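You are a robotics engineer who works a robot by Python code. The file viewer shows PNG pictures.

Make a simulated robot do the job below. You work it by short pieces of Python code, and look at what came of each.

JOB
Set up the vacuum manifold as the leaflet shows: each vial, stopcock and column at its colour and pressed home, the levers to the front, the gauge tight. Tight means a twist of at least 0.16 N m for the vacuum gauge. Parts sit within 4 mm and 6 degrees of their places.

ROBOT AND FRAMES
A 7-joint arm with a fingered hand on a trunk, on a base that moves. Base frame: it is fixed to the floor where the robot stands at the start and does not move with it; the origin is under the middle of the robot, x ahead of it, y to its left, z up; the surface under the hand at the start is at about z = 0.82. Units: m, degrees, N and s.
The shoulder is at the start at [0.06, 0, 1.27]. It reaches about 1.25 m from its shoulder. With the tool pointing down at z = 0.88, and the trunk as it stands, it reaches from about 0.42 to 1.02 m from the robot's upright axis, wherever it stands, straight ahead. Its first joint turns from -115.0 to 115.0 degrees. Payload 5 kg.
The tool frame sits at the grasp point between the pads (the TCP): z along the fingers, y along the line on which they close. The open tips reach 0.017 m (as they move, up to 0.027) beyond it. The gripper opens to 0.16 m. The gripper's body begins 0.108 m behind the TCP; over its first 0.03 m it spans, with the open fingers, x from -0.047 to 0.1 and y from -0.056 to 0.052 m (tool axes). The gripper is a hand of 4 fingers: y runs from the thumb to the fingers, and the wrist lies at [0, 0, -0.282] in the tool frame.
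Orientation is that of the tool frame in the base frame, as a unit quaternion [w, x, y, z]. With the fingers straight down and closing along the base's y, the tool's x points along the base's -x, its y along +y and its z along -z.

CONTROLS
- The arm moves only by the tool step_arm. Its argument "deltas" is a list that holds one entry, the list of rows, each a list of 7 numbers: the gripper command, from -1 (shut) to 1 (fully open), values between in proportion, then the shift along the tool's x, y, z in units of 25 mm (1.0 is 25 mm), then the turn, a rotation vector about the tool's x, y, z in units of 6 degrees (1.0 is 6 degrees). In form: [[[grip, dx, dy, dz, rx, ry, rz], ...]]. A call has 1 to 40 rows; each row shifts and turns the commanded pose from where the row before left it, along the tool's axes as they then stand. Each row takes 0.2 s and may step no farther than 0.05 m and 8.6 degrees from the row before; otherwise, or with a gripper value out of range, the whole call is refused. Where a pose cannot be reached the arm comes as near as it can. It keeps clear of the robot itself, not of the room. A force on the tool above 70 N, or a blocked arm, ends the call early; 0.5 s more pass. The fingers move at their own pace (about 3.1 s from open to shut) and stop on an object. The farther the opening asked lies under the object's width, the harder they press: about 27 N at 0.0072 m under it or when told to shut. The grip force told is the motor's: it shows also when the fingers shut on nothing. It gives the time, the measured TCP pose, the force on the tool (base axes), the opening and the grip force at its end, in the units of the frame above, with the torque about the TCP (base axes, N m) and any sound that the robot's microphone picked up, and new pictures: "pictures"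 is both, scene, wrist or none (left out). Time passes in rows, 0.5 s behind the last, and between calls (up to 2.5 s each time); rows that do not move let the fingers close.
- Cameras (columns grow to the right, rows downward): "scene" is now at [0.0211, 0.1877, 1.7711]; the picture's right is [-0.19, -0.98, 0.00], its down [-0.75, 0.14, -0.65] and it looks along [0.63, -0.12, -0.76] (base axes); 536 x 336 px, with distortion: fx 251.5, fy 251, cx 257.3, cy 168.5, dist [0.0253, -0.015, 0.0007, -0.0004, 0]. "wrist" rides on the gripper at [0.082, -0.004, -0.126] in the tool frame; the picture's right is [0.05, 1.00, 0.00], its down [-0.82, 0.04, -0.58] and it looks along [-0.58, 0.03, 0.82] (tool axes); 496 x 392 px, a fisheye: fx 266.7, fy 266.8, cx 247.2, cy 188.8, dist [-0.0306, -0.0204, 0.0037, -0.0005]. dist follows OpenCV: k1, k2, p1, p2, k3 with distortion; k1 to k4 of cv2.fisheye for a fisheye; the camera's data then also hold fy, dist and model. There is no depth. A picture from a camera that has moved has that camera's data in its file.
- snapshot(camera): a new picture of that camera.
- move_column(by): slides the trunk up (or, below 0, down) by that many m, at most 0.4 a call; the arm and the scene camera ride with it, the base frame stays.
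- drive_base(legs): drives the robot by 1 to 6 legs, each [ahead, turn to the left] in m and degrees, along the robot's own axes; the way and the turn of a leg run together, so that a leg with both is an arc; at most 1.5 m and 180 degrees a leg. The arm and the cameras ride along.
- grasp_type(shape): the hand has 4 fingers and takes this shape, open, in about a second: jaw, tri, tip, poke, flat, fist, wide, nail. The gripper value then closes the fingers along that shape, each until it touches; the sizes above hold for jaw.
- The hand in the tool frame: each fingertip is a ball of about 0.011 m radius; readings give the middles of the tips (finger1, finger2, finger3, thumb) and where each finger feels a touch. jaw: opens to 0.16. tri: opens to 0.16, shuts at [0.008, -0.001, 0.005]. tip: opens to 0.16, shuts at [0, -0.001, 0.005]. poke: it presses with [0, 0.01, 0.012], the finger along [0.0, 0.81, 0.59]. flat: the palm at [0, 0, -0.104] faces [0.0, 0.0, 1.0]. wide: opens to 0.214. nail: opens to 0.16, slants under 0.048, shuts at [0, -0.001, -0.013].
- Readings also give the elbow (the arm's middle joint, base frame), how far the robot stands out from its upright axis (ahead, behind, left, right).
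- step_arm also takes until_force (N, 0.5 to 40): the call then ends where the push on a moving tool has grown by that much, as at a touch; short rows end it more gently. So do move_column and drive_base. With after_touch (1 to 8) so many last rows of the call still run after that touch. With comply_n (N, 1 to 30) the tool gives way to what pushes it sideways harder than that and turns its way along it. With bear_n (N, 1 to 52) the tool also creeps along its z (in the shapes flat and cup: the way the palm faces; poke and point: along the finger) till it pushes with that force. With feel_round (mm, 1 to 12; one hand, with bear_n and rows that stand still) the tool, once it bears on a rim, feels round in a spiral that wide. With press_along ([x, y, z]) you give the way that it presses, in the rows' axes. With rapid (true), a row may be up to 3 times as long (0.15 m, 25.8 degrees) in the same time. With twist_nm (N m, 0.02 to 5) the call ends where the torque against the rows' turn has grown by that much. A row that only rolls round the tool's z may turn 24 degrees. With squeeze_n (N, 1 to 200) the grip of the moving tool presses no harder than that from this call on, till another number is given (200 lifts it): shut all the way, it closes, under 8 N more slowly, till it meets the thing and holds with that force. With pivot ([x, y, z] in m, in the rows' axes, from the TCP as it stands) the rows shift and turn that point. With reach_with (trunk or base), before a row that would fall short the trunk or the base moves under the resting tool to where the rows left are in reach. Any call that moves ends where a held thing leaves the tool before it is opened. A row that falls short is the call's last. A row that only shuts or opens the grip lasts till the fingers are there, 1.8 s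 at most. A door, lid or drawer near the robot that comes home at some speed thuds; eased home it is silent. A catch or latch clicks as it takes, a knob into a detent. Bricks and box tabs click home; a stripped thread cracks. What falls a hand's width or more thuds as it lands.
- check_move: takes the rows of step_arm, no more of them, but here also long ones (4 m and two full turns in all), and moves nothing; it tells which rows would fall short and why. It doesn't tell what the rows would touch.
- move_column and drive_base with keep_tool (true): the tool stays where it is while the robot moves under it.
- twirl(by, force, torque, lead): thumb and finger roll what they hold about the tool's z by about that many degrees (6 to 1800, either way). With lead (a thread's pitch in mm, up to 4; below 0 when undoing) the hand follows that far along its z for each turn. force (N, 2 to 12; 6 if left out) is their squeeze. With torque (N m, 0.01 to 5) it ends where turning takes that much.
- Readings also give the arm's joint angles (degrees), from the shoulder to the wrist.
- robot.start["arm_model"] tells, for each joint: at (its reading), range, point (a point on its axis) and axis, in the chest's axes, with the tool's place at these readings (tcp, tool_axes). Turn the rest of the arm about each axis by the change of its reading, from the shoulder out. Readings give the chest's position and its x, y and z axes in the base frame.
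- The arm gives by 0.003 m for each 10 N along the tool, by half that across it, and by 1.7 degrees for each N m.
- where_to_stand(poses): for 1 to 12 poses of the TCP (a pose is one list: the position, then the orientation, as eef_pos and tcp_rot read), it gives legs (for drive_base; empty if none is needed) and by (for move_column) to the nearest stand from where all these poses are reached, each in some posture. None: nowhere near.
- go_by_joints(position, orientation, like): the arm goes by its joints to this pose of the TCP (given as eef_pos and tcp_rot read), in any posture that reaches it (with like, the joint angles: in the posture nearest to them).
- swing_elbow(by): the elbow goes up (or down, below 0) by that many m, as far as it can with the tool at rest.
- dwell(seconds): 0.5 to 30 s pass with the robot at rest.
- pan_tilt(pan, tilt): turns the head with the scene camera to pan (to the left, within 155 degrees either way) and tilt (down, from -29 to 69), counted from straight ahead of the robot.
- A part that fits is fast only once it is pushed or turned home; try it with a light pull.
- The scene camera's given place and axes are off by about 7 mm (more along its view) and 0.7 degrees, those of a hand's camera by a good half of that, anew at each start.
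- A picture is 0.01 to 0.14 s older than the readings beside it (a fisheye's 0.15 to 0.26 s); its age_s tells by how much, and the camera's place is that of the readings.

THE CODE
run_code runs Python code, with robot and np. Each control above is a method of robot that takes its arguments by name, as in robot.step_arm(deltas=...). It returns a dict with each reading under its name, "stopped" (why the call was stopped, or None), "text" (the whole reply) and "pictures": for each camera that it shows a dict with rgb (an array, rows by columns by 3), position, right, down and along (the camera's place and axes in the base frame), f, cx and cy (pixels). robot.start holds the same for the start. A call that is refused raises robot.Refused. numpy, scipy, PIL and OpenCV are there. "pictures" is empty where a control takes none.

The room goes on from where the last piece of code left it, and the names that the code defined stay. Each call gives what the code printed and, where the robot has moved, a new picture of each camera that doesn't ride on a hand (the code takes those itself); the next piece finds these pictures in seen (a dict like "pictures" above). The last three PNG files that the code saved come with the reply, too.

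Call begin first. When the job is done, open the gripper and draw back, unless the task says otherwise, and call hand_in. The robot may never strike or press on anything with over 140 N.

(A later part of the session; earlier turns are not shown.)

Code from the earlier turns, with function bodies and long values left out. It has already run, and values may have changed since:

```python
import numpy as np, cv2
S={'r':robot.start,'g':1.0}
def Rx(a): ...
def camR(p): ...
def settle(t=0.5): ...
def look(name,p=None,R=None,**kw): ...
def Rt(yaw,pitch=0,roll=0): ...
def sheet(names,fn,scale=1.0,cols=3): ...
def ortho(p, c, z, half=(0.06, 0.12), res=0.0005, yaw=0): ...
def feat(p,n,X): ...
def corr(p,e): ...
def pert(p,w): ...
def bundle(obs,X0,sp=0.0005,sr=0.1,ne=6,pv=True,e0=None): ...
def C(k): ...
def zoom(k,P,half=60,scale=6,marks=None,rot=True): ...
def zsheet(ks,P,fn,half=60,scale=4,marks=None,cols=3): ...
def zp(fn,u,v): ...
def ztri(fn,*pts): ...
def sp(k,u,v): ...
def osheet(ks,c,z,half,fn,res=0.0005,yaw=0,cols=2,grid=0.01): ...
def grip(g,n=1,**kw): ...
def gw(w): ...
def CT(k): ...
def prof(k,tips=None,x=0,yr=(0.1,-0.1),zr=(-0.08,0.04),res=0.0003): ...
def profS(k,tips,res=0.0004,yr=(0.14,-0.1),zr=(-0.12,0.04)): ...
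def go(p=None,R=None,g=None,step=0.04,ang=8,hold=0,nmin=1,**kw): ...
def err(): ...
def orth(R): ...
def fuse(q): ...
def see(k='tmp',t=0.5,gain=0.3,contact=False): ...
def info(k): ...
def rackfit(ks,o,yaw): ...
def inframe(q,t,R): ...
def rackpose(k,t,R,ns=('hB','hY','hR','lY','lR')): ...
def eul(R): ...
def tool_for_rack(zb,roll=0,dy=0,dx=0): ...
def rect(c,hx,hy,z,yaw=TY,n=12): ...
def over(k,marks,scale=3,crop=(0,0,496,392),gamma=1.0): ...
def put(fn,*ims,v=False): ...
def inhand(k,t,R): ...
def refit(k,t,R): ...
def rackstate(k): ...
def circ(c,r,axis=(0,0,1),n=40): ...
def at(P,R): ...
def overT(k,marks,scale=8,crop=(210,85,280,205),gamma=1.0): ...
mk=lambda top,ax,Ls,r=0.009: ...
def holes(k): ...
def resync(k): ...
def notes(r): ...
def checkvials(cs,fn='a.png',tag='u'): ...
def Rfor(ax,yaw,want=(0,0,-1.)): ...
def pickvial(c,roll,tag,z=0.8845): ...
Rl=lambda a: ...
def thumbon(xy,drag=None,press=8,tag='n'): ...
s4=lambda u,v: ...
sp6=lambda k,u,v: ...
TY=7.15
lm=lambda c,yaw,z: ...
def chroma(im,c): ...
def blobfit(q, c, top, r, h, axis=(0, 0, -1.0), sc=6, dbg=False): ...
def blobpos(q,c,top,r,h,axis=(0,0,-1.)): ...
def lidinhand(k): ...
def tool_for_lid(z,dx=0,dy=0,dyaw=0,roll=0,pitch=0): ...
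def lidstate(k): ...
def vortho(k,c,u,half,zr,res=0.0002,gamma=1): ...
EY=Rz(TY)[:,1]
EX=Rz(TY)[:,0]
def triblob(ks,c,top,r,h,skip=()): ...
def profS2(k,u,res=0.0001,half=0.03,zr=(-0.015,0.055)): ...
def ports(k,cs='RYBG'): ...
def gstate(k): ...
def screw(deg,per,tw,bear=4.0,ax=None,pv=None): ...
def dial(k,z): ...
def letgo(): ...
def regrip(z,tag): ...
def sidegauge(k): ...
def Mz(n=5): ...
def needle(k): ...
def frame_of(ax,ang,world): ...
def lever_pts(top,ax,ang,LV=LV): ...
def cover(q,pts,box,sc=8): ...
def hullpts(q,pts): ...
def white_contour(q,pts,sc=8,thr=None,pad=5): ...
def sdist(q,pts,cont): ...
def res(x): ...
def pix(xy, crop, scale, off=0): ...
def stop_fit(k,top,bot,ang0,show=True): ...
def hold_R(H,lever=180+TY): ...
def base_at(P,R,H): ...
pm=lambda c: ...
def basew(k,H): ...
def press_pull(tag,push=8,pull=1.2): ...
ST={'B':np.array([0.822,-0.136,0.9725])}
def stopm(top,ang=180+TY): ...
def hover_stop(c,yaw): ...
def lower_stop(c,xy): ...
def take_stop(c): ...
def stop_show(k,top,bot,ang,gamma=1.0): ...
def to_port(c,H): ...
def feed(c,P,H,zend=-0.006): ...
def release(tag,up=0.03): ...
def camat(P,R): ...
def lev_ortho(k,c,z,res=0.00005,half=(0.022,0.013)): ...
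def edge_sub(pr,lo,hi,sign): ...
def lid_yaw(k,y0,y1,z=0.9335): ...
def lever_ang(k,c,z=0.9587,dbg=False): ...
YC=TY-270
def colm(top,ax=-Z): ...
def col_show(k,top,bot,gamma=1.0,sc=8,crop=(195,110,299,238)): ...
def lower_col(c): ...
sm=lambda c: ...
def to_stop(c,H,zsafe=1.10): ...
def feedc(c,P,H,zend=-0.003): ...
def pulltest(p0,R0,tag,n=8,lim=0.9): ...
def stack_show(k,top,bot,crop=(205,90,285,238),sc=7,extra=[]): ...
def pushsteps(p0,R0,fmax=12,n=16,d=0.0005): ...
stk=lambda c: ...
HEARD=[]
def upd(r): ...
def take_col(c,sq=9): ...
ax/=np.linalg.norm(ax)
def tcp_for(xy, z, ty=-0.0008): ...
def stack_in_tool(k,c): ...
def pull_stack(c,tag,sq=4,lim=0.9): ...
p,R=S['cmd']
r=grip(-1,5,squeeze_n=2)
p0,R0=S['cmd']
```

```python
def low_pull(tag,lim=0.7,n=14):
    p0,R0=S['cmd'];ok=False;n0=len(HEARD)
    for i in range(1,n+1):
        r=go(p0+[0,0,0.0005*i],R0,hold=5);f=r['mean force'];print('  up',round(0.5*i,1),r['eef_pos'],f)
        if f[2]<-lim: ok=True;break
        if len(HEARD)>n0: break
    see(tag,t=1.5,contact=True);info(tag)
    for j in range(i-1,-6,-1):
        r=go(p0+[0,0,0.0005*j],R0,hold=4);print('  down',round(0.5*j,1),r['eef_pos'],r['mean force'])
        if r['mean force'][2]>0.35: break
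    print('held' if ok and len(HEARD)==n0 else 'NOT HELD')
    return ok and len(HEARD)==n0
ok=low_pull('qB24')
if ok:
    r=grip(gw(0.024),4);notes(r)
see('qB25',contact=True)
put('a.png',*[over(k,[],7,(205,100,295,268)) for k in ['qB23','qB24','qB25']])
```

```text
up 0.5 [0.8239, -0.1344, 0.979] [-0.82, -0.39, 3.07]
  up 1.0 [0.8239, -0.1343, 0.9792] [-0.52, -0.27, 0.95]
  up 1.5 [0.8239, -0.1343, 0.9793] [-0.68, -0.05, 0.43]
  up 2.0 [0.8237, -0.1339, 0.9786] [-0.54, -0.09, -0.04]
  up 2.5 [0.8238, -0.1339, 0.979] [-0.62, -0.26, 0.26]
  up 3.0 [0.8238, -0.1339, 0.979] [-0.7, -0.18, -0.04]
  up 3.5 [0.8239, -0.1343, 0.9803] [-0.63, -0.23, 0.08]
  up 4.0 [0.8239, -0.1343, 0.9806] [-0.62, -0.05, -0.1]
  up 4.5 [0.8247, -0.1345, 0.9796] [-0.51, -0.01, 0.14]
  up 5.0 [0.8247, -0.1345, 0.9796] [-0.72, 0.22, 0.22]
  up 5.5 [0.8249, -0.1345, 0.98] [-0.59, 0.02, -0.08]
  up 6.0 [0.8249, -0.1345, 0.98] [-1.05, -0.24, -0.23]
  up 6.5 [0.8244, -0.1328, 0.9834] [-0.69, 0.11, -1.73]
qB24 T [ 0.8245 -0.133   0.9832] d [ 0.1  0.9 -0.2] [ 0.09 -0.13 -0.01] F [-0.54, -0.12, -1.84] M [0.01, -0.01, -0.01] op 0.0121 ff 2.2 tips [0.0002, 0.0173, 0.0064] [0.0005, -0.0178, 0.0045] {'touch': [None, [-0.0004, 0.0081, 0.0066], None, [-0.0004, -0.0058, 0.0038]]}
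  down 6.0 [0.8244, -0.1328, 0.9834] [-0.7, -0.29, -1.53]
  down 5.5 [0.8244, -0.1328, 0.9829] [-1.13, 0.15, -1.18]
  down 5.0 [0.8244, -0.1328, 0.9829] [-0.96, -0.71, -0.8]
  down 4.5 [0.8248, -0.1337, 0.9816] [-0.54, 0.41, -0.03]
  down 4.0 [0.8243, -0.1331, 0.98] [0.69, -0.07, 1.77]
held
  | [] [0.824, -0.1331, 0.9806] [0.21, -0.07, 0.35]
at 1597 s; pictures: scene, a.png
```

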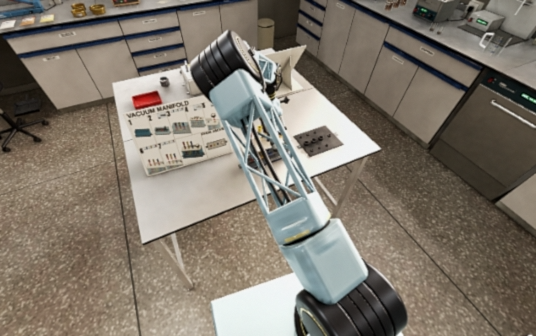

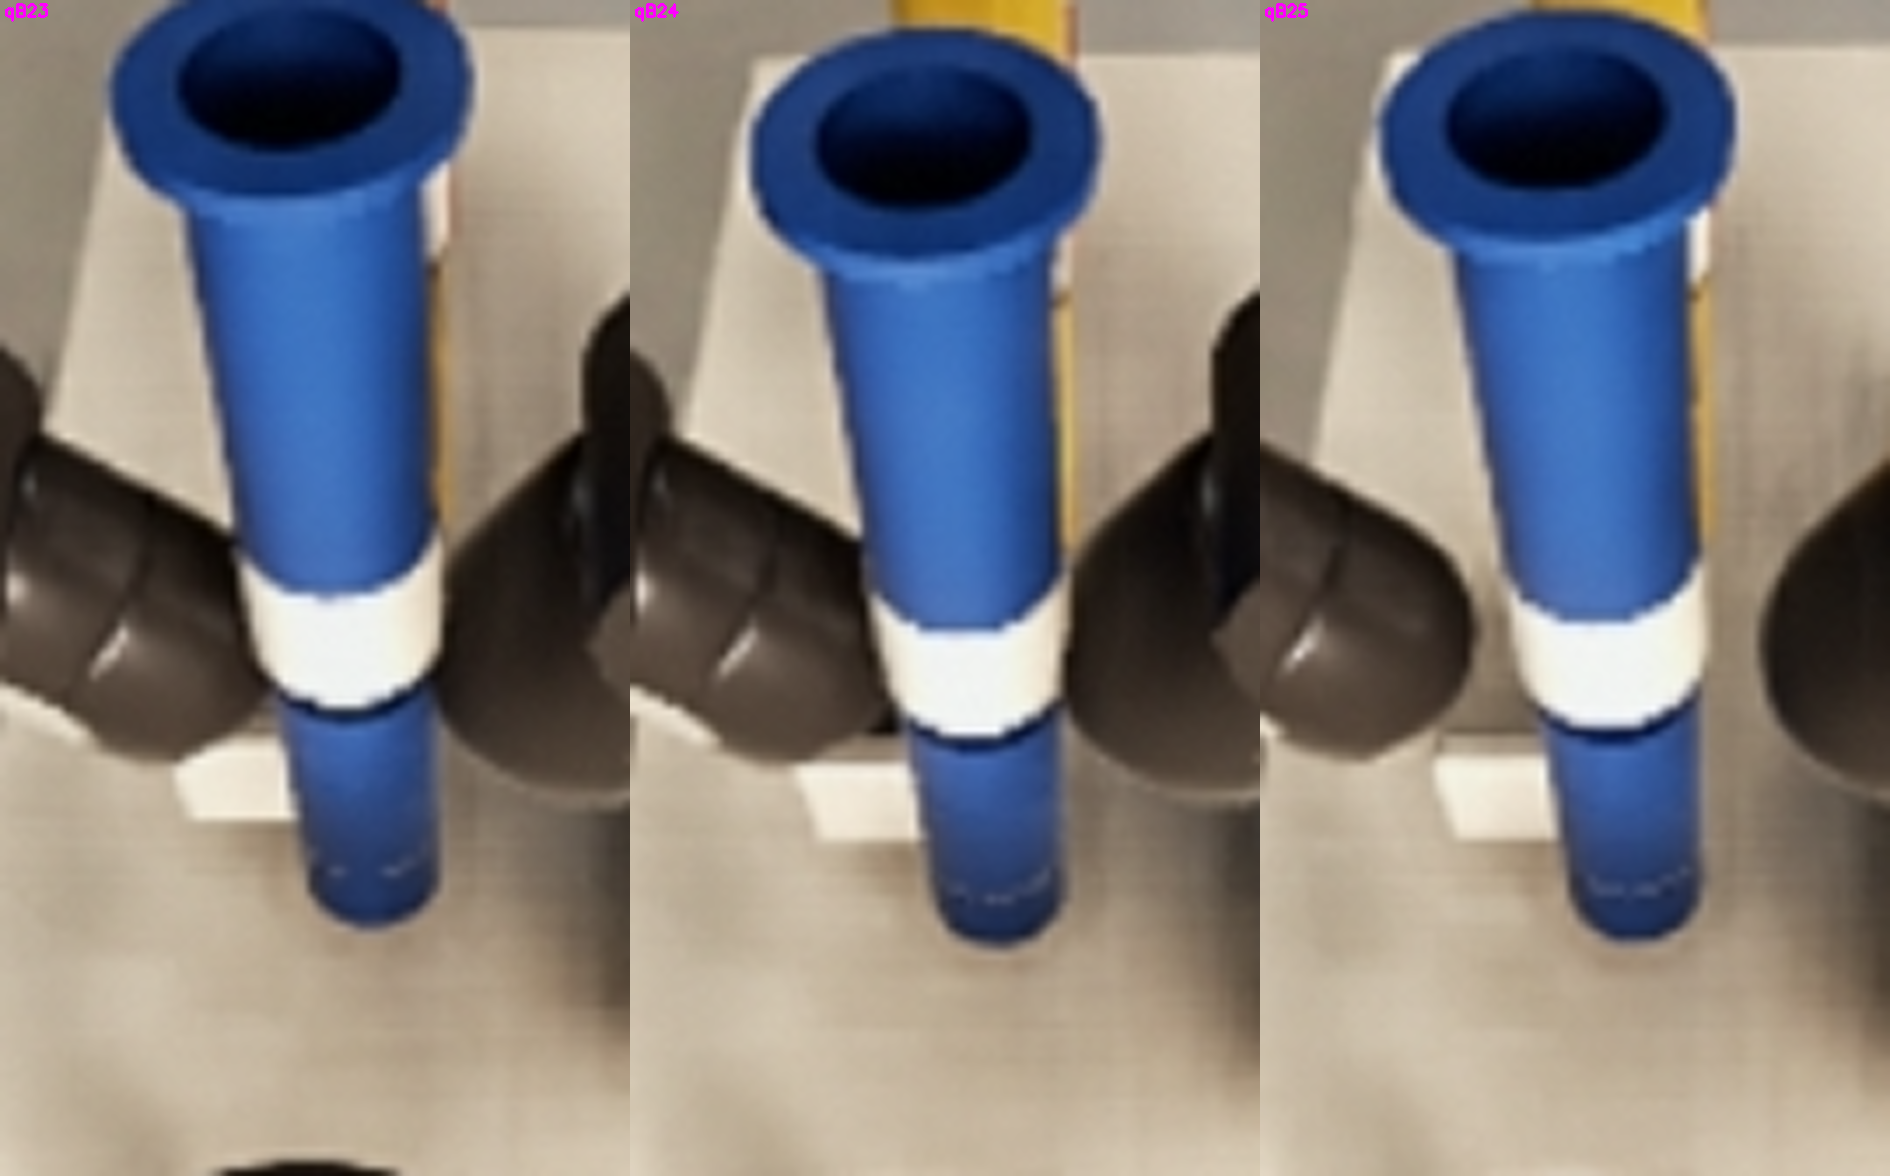

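```python
def rise():
    p,R=S['cmd']
    r=go(p+[0,0,0.022],R,step=0.004,until_force=1.5);assert not r['stopped']
    grip(gw(0.040),2)
    r=go([p[0]-0.001,p[1],1.07],R,step=0.006,until_force=1.5);notes(r);assert not r['stopped']
def descend(xy,tag):
    go([xy[0]-0.001,xy[1],1.07],R,step=0.015,hold=1);see(tag+'0')
    r=go([xy[0],xy[1],1.0035],R,step=0.005,until_force=1.5);notes(r);assert not r['stopped']
    grip(gw(0.026),2);see(tag+'1');see(tag+'1')
    r=go([xy[0],xy[1],0.9803],R,step=0.003,until_force=1.5);notes(r);assert not r['stopped']
    see(tag+'2');see(tag+'2');info(tag+'2')
    put('a.png',*[over(k,[],7,(205,100,295,268)) for k in ['qB21',tag+'2']])
resync('qB25');R=Rfor(ax,YC);S['cmd']=(S['cmd'][0],S['cmd'][1])
rise()
PBt=np.array([0.8238,-0.1340,0])
descend((PBt+EY*0.045)[:2],'tY')
```

```text
| [] [0.8225, -0.1338, 1.071] [0.0, 0.8, 0.3]
  | [] [0.8186, -0.0887, 1.0044] [0.2, 1.0, 0.2]
  | [] [0.8196, -0.0886, 0.9819] [0.1, 0.5, 0.2]
tY2 T [ 0.8189 -0.0891  0.9812] d [0.7 0.2 0.9] [ 0.15 -0.02 -0.  ] F [-0.15, -0.29, -0.42] M [0.0, 0.0, 0.0] op 0.0248 ff 0.0 tips [-0.0003, 0.0228, 0.0077] [0.0, -0.0262, 0.0038] {}
at 1613 s; pictures: scene, a.png
```

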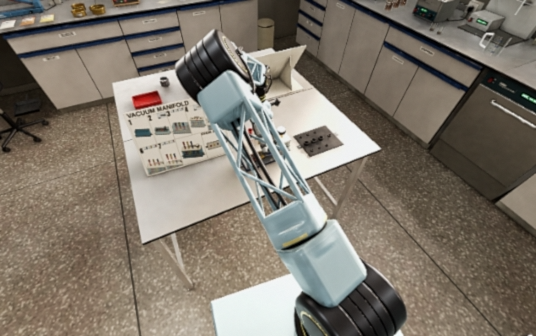

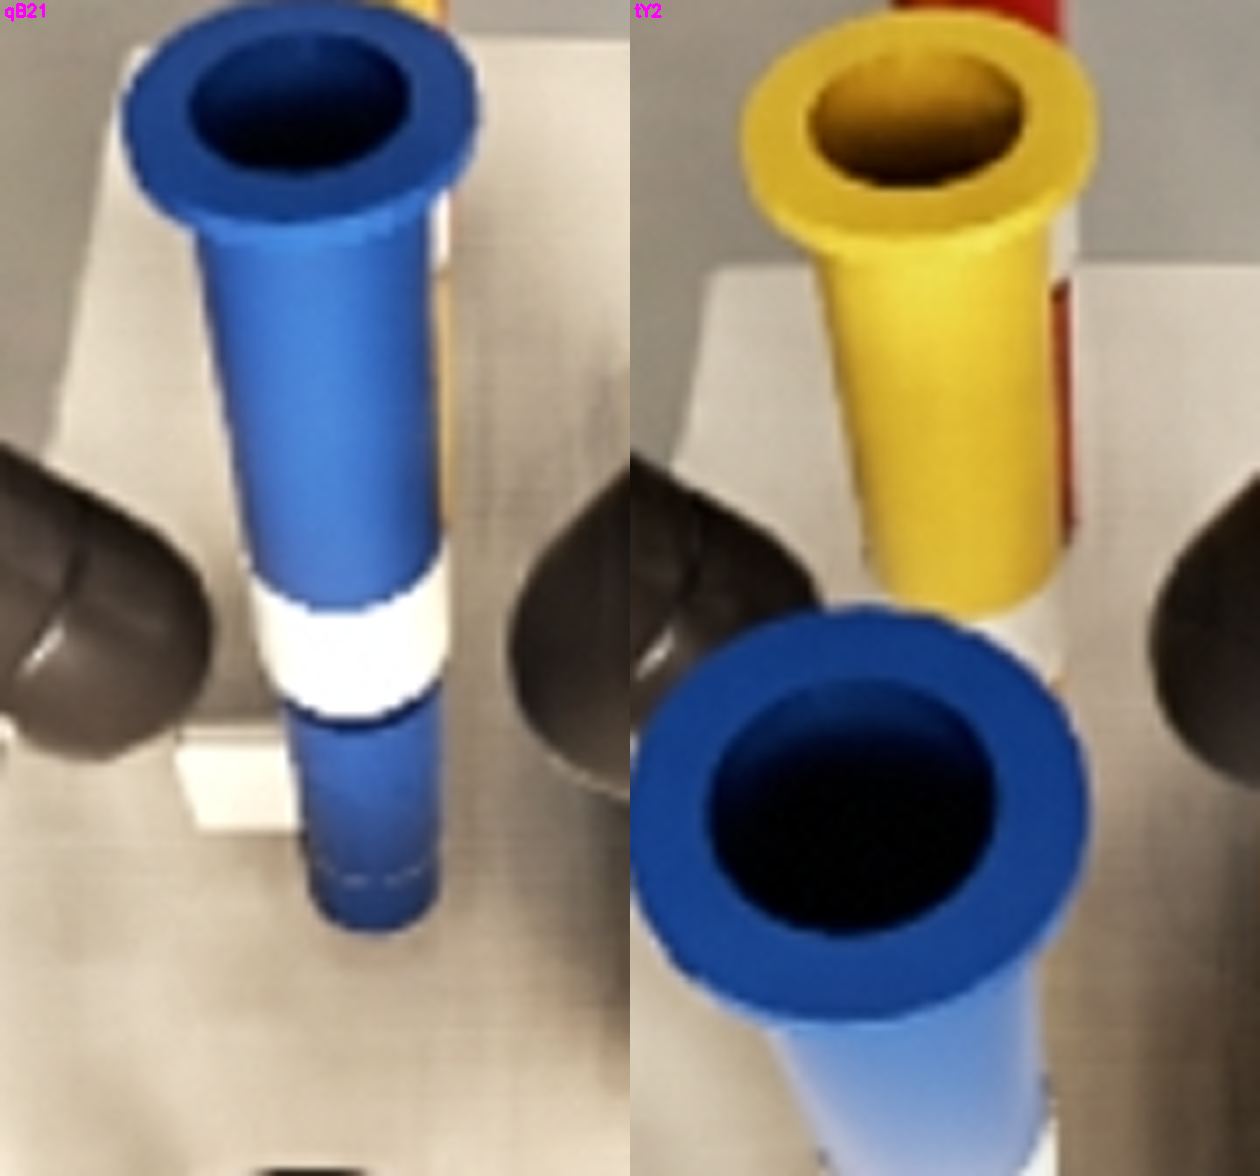

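```python
def low_test(tag,dy=0,dx=0,dz=0):
    p,R=S['cmd'];go(p+R@np.array([dx,dy,0])+[0,0,dz],R,hold=2)
    r=grip(-1,1,squeeze_n=2);notes(r)
    r=grip(-1,5,squeeze_n=2);notes(r)
    see(tag+'3',contact=True);info(tag+'3')
    p0,R0=S['cmd']
    pushsteps(p0,R0,fmax=3.8,n=14)
    see(tag+'4',contact=True);info(tag+'4')
    ok=low_pull(tag+'5',n=18)
    if ok: r=grip(gw(0.024),4);notes(r)
    see(tag+'6',contact=True)
    put('a.png',*[over(tag+k,[],5,(205,100,295,268)) for k in '3456'])
low_test('tY',dy=0.0007,dz=-0.001)
```

```text
| ['touch: [-, [0.0006, 0.0067, 0.0044], -, [-0.0002, -0.0084, 0.0043]]'] [0.8171, -0.0901, 0.98] [-0.3, -0.14, 0.09]
  | ['touch: [-, [-0.0004, 0.0076, 0.005], -, [-0.0002, -0.008, 0.0042]]'] [0.8172, -0.0901, 0.9801] [-0.45, -0.04, 0.03]
tY3 T [ 0.818  -0.0902  0.9805] d [-0.  -1.   0.6] [-0.   -0.12 -0.05] F [-0.9, 0.23, -0.04] M [0.01, 0.0, 0.03] op 0.0125 ff 2.6 tips [-0.0001, 0.0155, 0.0057] [-0.0001, -0.0192, 0.0032] {'touch': [None, [-0.0002, 0.0074, 0.0048], None, [0.0, -0.0083, 0.0038]]}
0.5 [0.8172, -0.0901, 0.9801] [-1.14, 0.03, -0.07] []
1.0 [0.8172, -0.09, 0.9798] [-0.66, -0.08, -0.19] []
1.5 [0.8184, -0.0914, 0.9791] [-0.85, -0.37, 1.36] []
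2.0 [0.8184, -0.0914, 0.9791] [-0.7, -0.48, 0.89] []
2.5 [0.8178, -0.0903, 0.9783] [-0.65, -0.33, 2.11] []
3.0 [0.8178, -0.0903, 0.9784] [-0.08, 0.12, 1.7] []
3.5 [0.8177, -0.0903, 0.978] [-0.61, -0.07, 2.25] []
4.0 [0.8175, -0.0903, 0.9779] [-0.3, -0.71, 2.92] []
4.5 [0.8174, -0.0906, 0.9787] [-1.01, -0.51, 4.91] []
tY4 T [ 0.8179 -0.0906  0.9785] d [-0.1 -1.3  3. ] [-0.03 -0.08 -0.15] F [-1.12, -0.34, 4.49] M [-0.02, 0.04, 0.0] op 0.0131 ff 1.9 tips [-0.0005, 0.0148, 0.0061] [-0.0001, -0.0192, 0.0032] {'touch': [None, [0.0002, 0.0102, 0.0116], None, [-0.0002, -0.0083, 0.0034]]}
  up 0.5 [0.8174, -0.0906, 0.9788] [-0.29, -0.4, 3.11]
  up 1.0 [0.8174, -0.0906, 0.9788] [-0.7, -0.37, 3.4]
  up 1.5 [0.8174, -0.0906, 0.979] [-0.3, -0.18, 1.07]
  up 2.0 [0.8175, -0.0905, 0.9791] [0.15, -0.04, 0.73]
  up 2.5 [0.8176, -0.0901, 0.9795] [-0.35, -0.46, 0.35]
  up 3.0 [0.8176, -0.0901, 0.9795] [-0.35, -0.21, -0.19]
  up 3.5 [0.8176, -0.0901, 0.9799] [-0.58, -0.33, 0.2]
  up 4.0 [0.8175, -0.09, 0.98] [-0.32, -0.29, -0.27]
  up 4.5 [0.8176, -0.0899, 0.9805] [-0.48, -0.22, 0.36]
  up 5.0 [0.8176, -0.0899, 0.9805] [-0.63, -0.07, -0.07]
  up 5.5 [0.8193, -0.0894, 0.9812] [-0.61, -0.29, 0.03]
  up 6.0 [0.8192, -0.0894, 0.9812] [-0.53, -0.07, -0.08]
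  up 6.5 [0.8193, -0.0894, 0.9817] [-0.5, -0.2, 0.03]
   !!! 1643.5 ['heard: pop']
  up 7.0 [0.8176, -0.0899, 0.9827] [-0.56, -0.28, -0.5]
tY5 T [ 0.8175 -0.0898  0.9833] d [-0.5 -0.5  0.9] [ 0.09 -0.04  0.08] F [-0.06, 0.0, -0.43] M [-0.01, -0.02, 0.01] op 0.0115 ff 2.1 tips [0.0, 0.0143, 0.0063] [-0.0001, -0.0192, 0.0032] {'touch': [None, [-0.0004, 0.0059, 0.0054], None, [-0.0001, -0.0081, 0.0044]]}
  down 6.5 [0.8175, -0.0899, 0.9825] [-0.22, -0.2, -0.19]
  down 6.0 [0.8179, -0.0889, 0.9813] [0.12, -0.11, 0.14]
  down 5.5 [0.8173, -0.0907, 0.9813] [0.17, 0.1, 0.84]
NOT HELD
at 1649 s; pictures: scene, a.png
```

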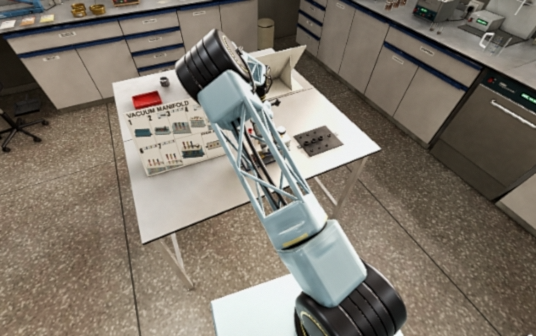

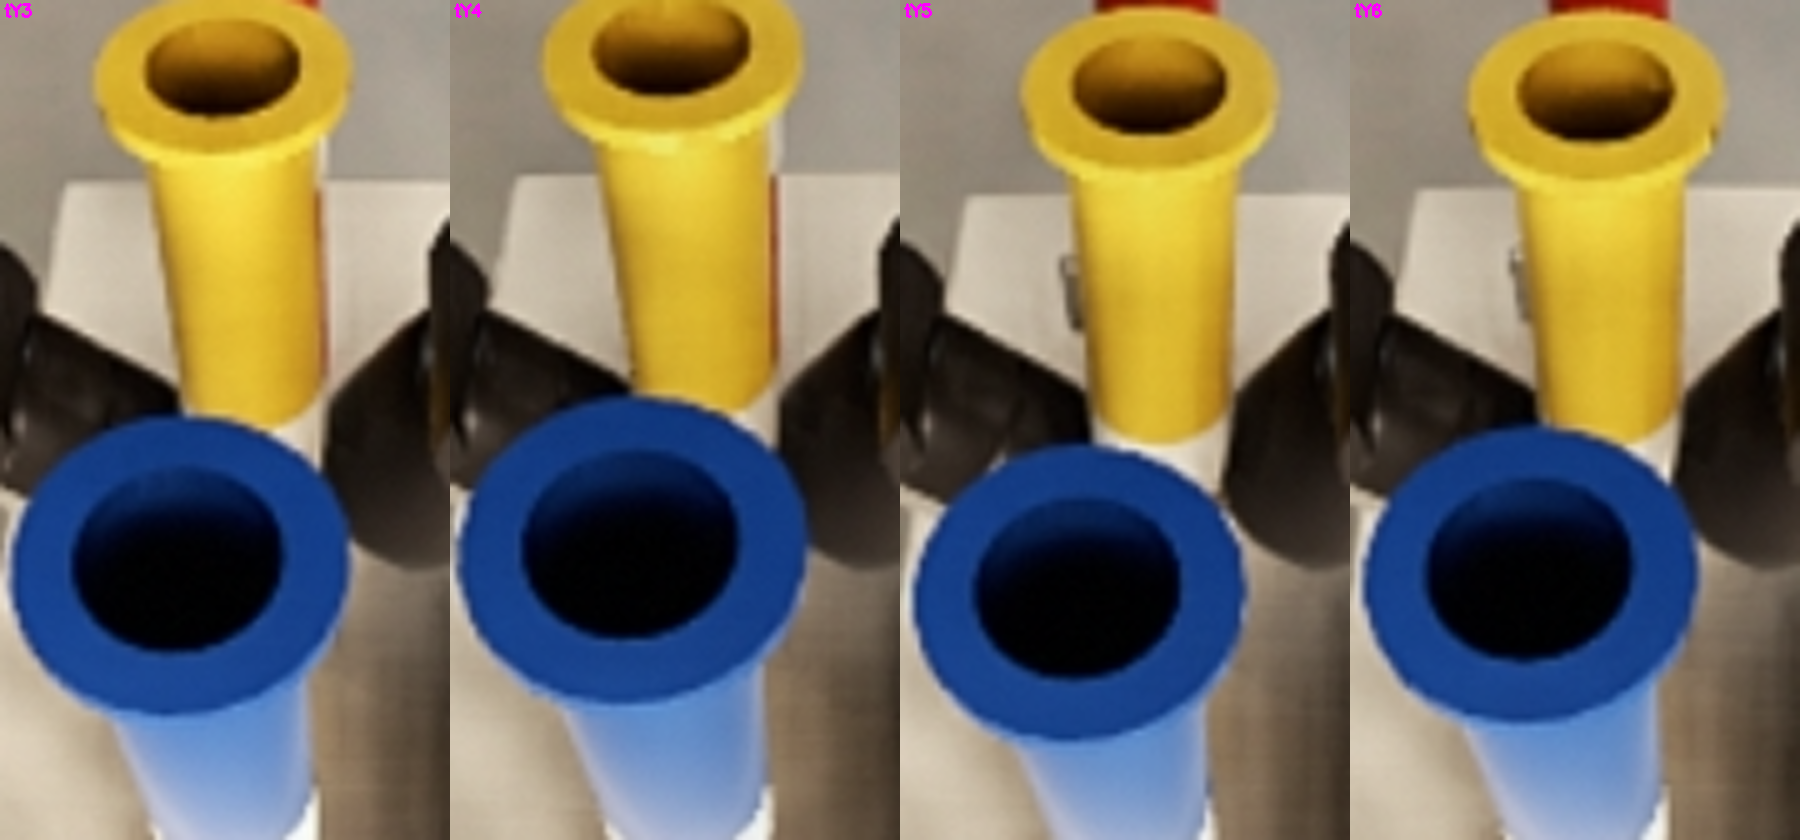

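```python
r=grip(gw(0.022),4);notes(r)
see('tY7');see('tY7');info('tY7')
put('a.png',*[over(k,[],7,(205,100,295,268)) for k in ['tY2','tY3','tY7']]);put('b.png',over('tY7',[],2))
```

```text
| [] [0.8173, -0.0908, 0.9811] [-0.17, 0.09, 0.1]
tY7 T [ 0.8175 -0.09    0.9815] d [-0.5 -0.7  0.5] [ 0.   -0.08 -0.04] F [-0.15, -0.15, 0.49] M [-0.03, 0.02, -0.02] op 0.0211 ff 0.1 tips [0.0007, 0.0214, 0.0069] [-0.0001, -0.0236, 0.0043] {}
at 1652 s; pictures: scene, a.png, b.png
```

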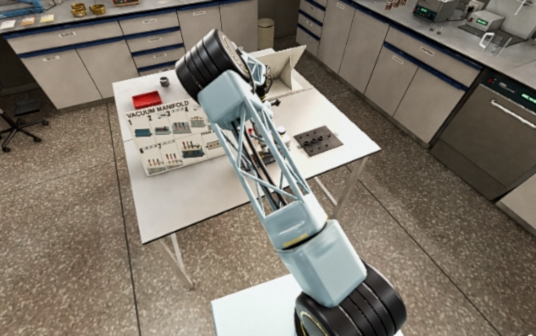

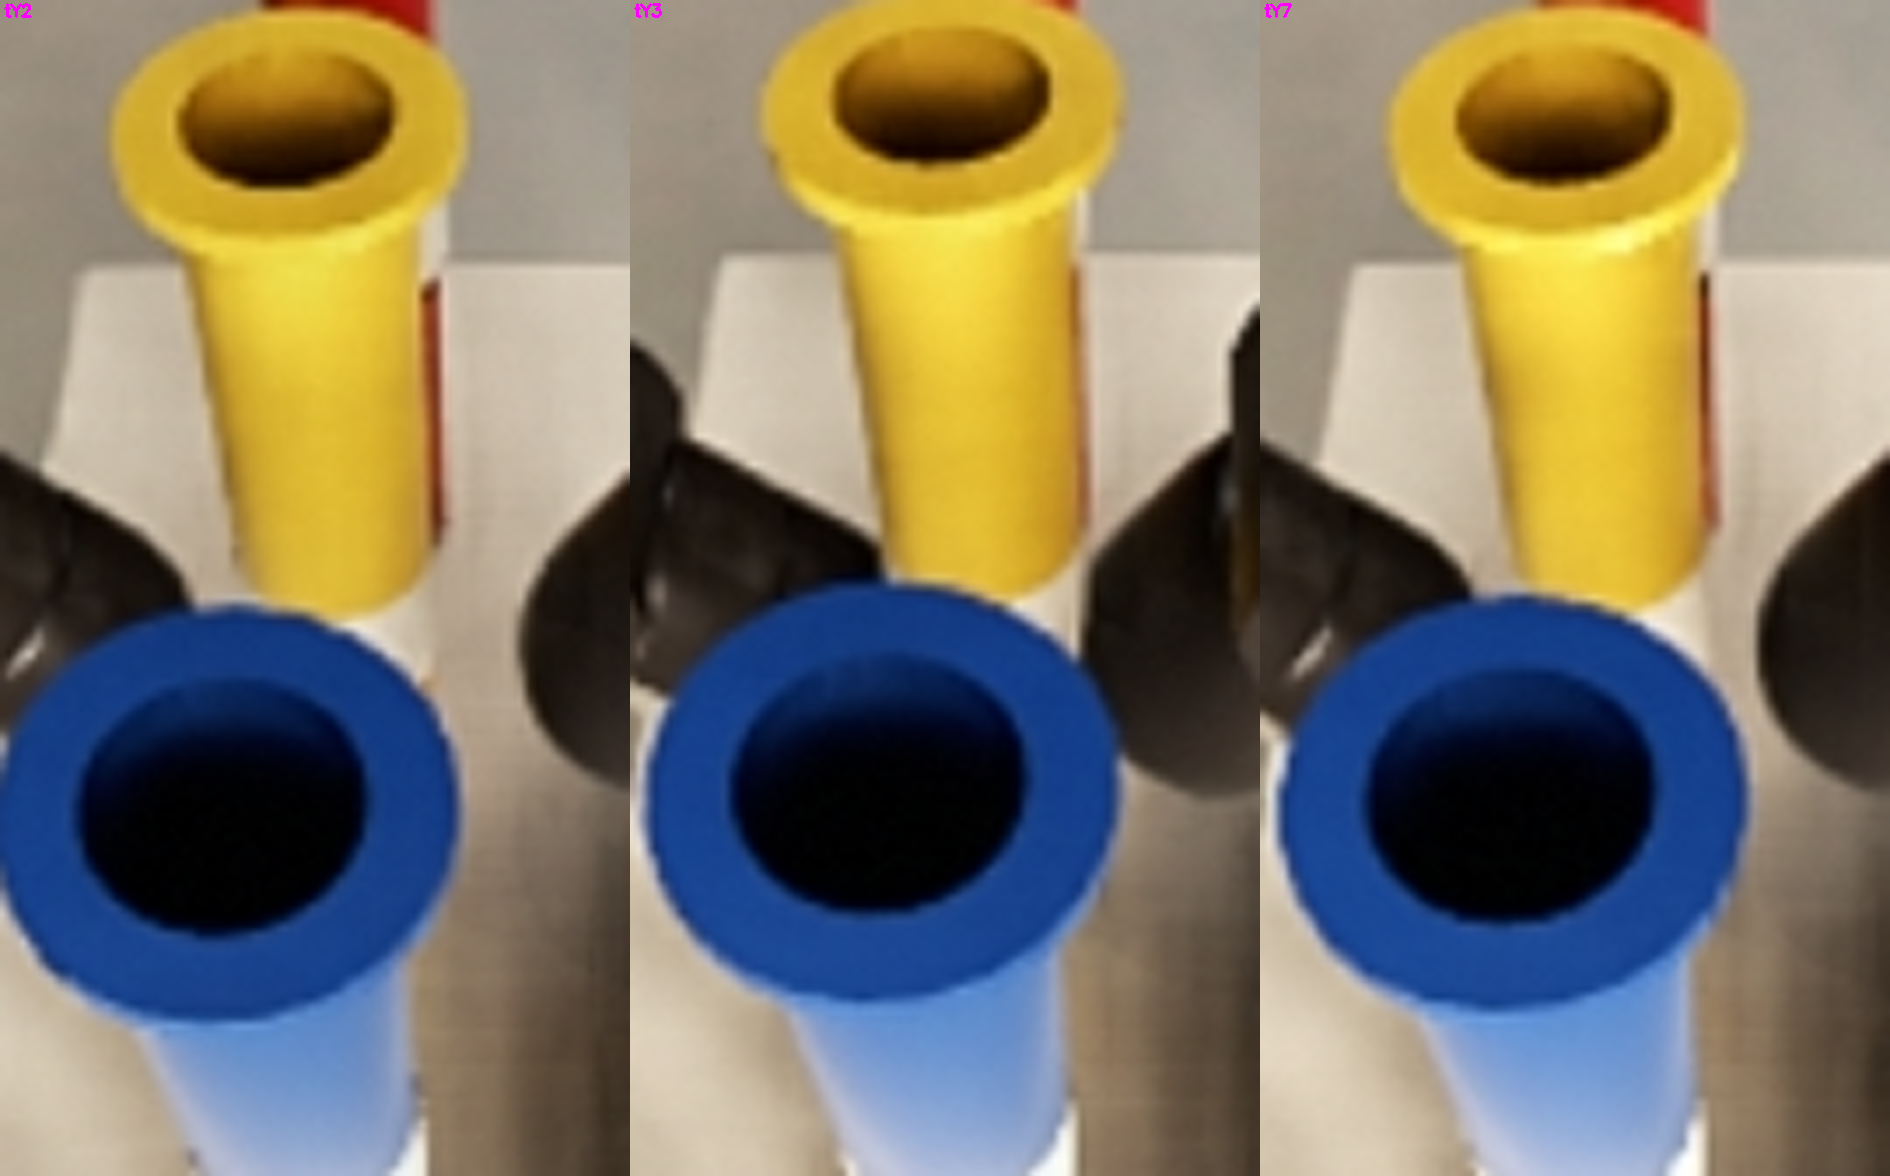

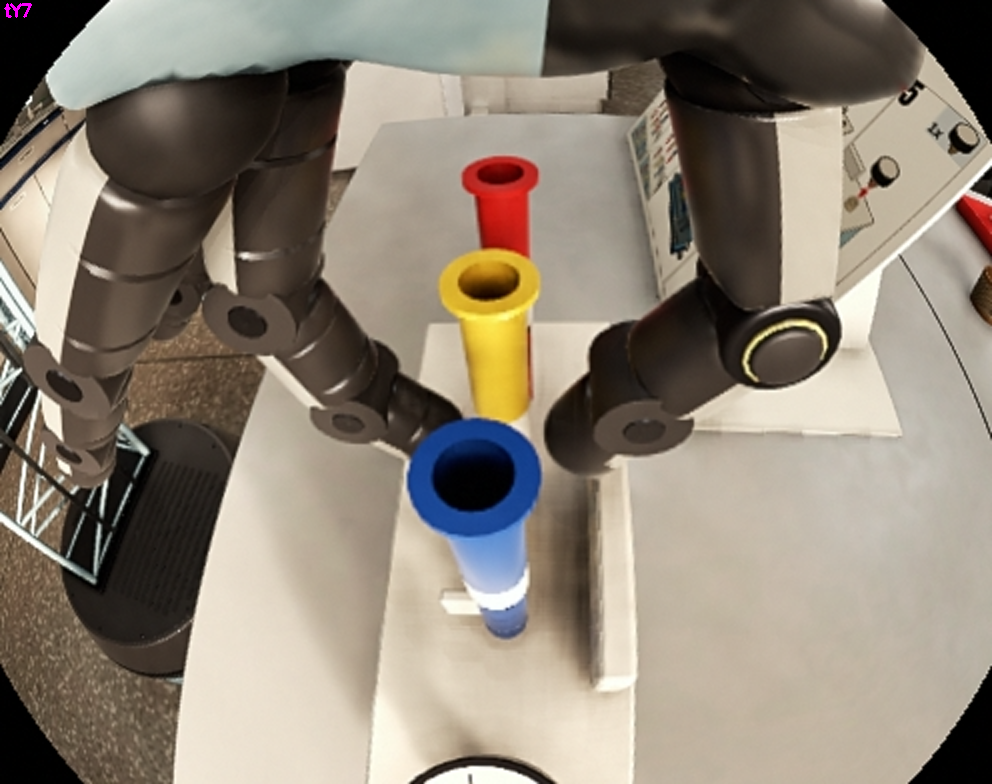

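```python
R=Rfor(ax,YC)
grip(gw(0.026),2)
rise()
go([0.76,-0.10,1.09],R,step=0.02)
R=Rt(TY-180,16)
go([0.73,-0.10,1.07],R,ang=6,step=0.02)
for c,y in zip('RYB',(0.045,0,-0.045)):
    ST[c]=np.array([0.8175,-0.0900,0.9725])+EY*y
first=True
for c in 'RYB':
    p=camat(np.array([*ST[c][:2],1.085])-EX*0.038,R);print(p)
    if first: go([p[0]-0.01,p[1],1.03],R,step=0.02);first=False
    r=go(p,R,step=0.008,until_force=1.5);assert not r['stopped']
    k='N'+c;see(k);see(k)
put('b.png',over('NY',[],3))
ims=[]
for c in 'RYB':
    im,a,b=lev_ortho('N'+c,c,0.9587);im=(255*(im/255.)**1.3).astype(np.uint8);im=im.copy()
    for y in (-0.004,0.004): x=int(np.argmin(abs(b-y)));cv2.line(im,(x,0),(x,im.shape[0]),(0,255,0),1)
    ims.append(im)
put('a.png',*ims)
```

```text
| [] [0.8169, -0.0902, 1.069] [-0.8, 0.2, -0.4]
[ 0.7313 -0.0597  0.9413]
[ 0.7369 -0.1043  0.9413]
[ 0.7425 -0.149   0.9413]
at 1676 s; pictures: scene, b.png, a.png
```

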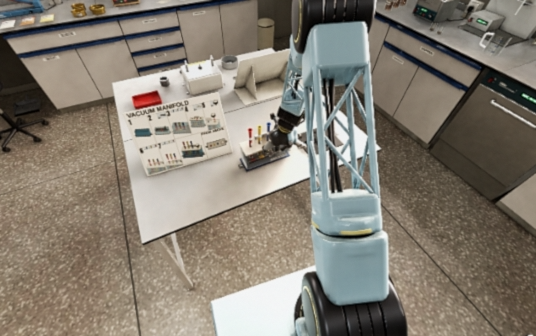

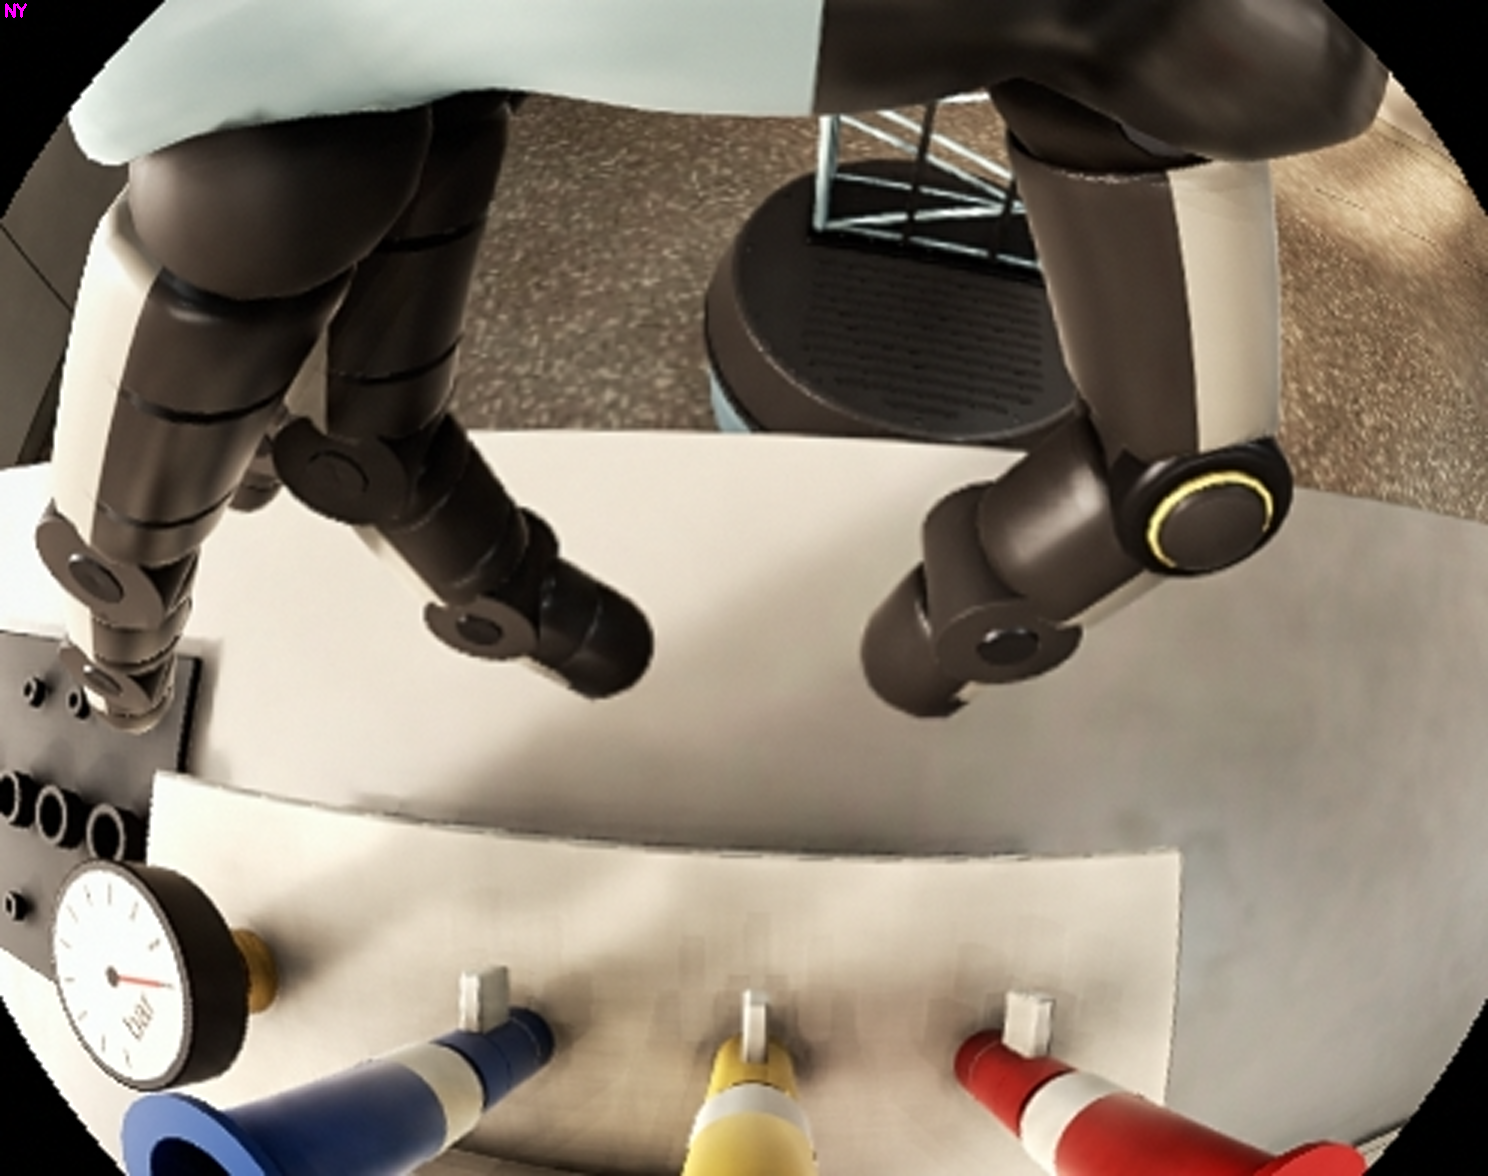

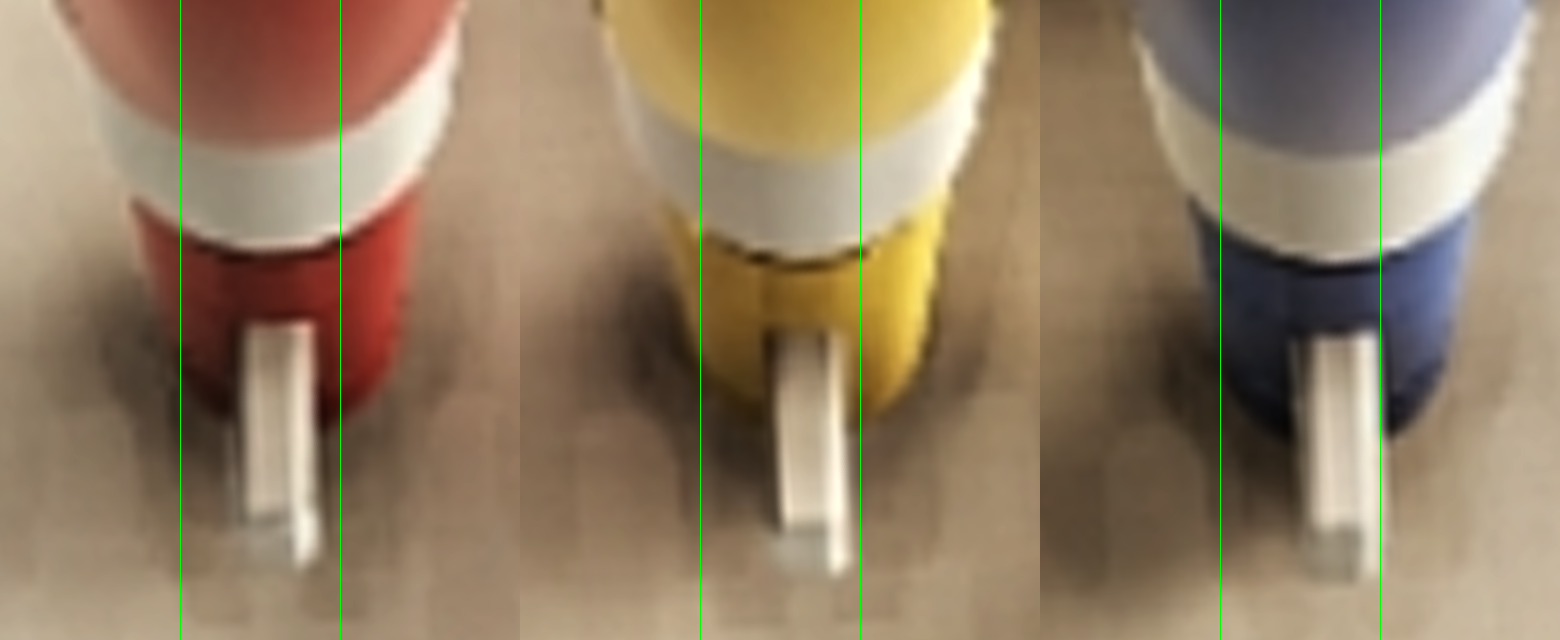

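```python
p,R=S['cmd']
r=go(p-EX*0.02+[0,0,0.13],R,step=0.02)
R=Rfor(ax,YC)
go([0.76,-0.10,1.09],R,ang=6,step=0.02)
print(S['r']['joint angles'])
descend(np.array([0.8178,-0.0897]),'uY')
```

```text
[-21.4, 46.8, -44.4, 90.9, 34.0, 61.3, 140.0]
  | [] [0.8177, -0.09, 1.0001] [-1.0, -0.5, 0.1]
  | [] [0.8195, -0.0899, 0.98] [-0.6, 0.4, -0.6]
uY2 T [ 0.8186 -0.0892  0.9803] d [0.8 0.5 0. ] [ 0.07 -0.01  0.14] F [-0.01, -0.4, 0.21] M [-0.01, 0.03, 0.03] op 0.0257 ff 0.1 tips [-0.0005, 0.0228, 0.0059] [0.0006, -0.0264, 0.0037] {}
at 1692 s; pictures: scene, a.png
```

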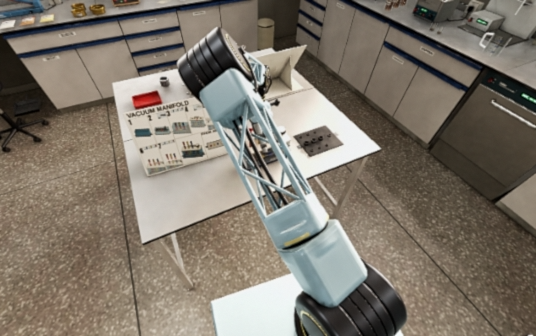

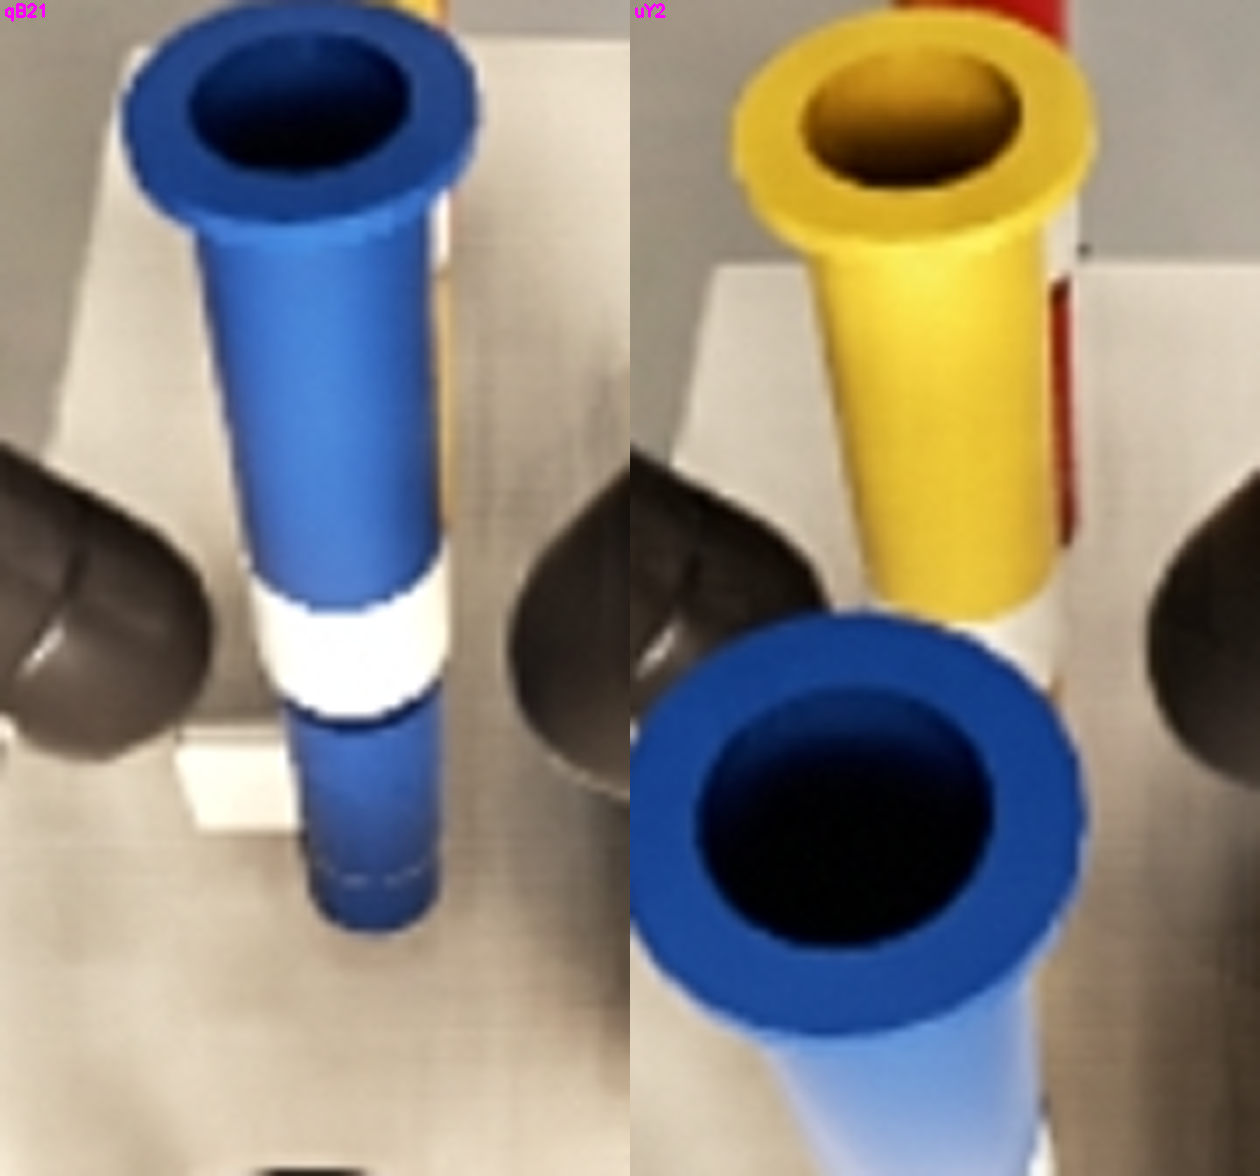

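```python
p,R=S['cmd'];pY=p+R@np.array([0,0.0009,0])
go([pY[0],pY[1],0.987],R,step=0.003,hold=2)
r=grip(-1,1,squeeze_n=3);r=grip(-1,4,squeeze_n=3);r=grip(-1,3,squeeze_n=6);notes(r)
see('uY3',contact=True);info('uY3')
p0,R0=S['cmd']
pushsteps(p0,R0,fmax=4,n=12)
see('uY4',contact=True);info('uY4')
put('a.png',*[over(k,[],7,(205,100,295,268)) for k in ['uY2','uY3','uY4']])
```

```text
| ['touch: [-, [-0.0001, 0.0073, 0.0046], -, [-0.0004, -0.0062, 0.0037]]'] [0.8169, -0.0897, 0.9865] [0.1, -0.04, 0.15]
uY3 T [ 0.8173 -0.0898  0.9869] d [-0.2 -0.3 -0.1] [-0.05 -0.13  0.08] F [-0.03, 0.46, -0.1] M [0.01, 0.03, 0.02] op 0.0128 ff 5.6 tips [-0.0002, 0.0161, 0.006] [0.0005, -0.0181, 0.0044] {'touch': [None, [0.0008, 0.0071, 0.0053], None, [-0.0006, -0.0067, 0.0038]]}
0.5 [0.8171, -0.0896, 0.9863] [0.3, 0.02, 0.02] []
1.0 [0.817, -0.0876, 0.9859] [0.15, 0.12, 0.75] []
1.5 [0.817, -0.0876, 0.9859] [-0.16, 0.09, 0.49] []
2.0 [0.8171, -0.0875, 0.9856] [0.08, -0.2, 2.3] []
2.5 [0.8169, -0.0881, 0.9855] [0.34, 0.49, 2.81] []
3.0 [0.8186, -0.0893, 0.9853] [0.15, 0.68, 4.2] []
uY4 T [ 0.818  -0.0889  0.9855] d [0.5 0.6 1.5] [0.01 0.   0.07] F [-0.03, 0.53, 4.92] M [0.02, 0.01, -0.02] op 0.013 ff 6.4 tips [-0.0002, 0.0161, 0.006] [0.0005, -0.0181, 0.0044] {'touch': [None, [-0.0002, 0.0073, 0.0045], None, [-0.0002, -0.0077, 0.004]]}
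at 1703 s; pictures: scene, a.png
```

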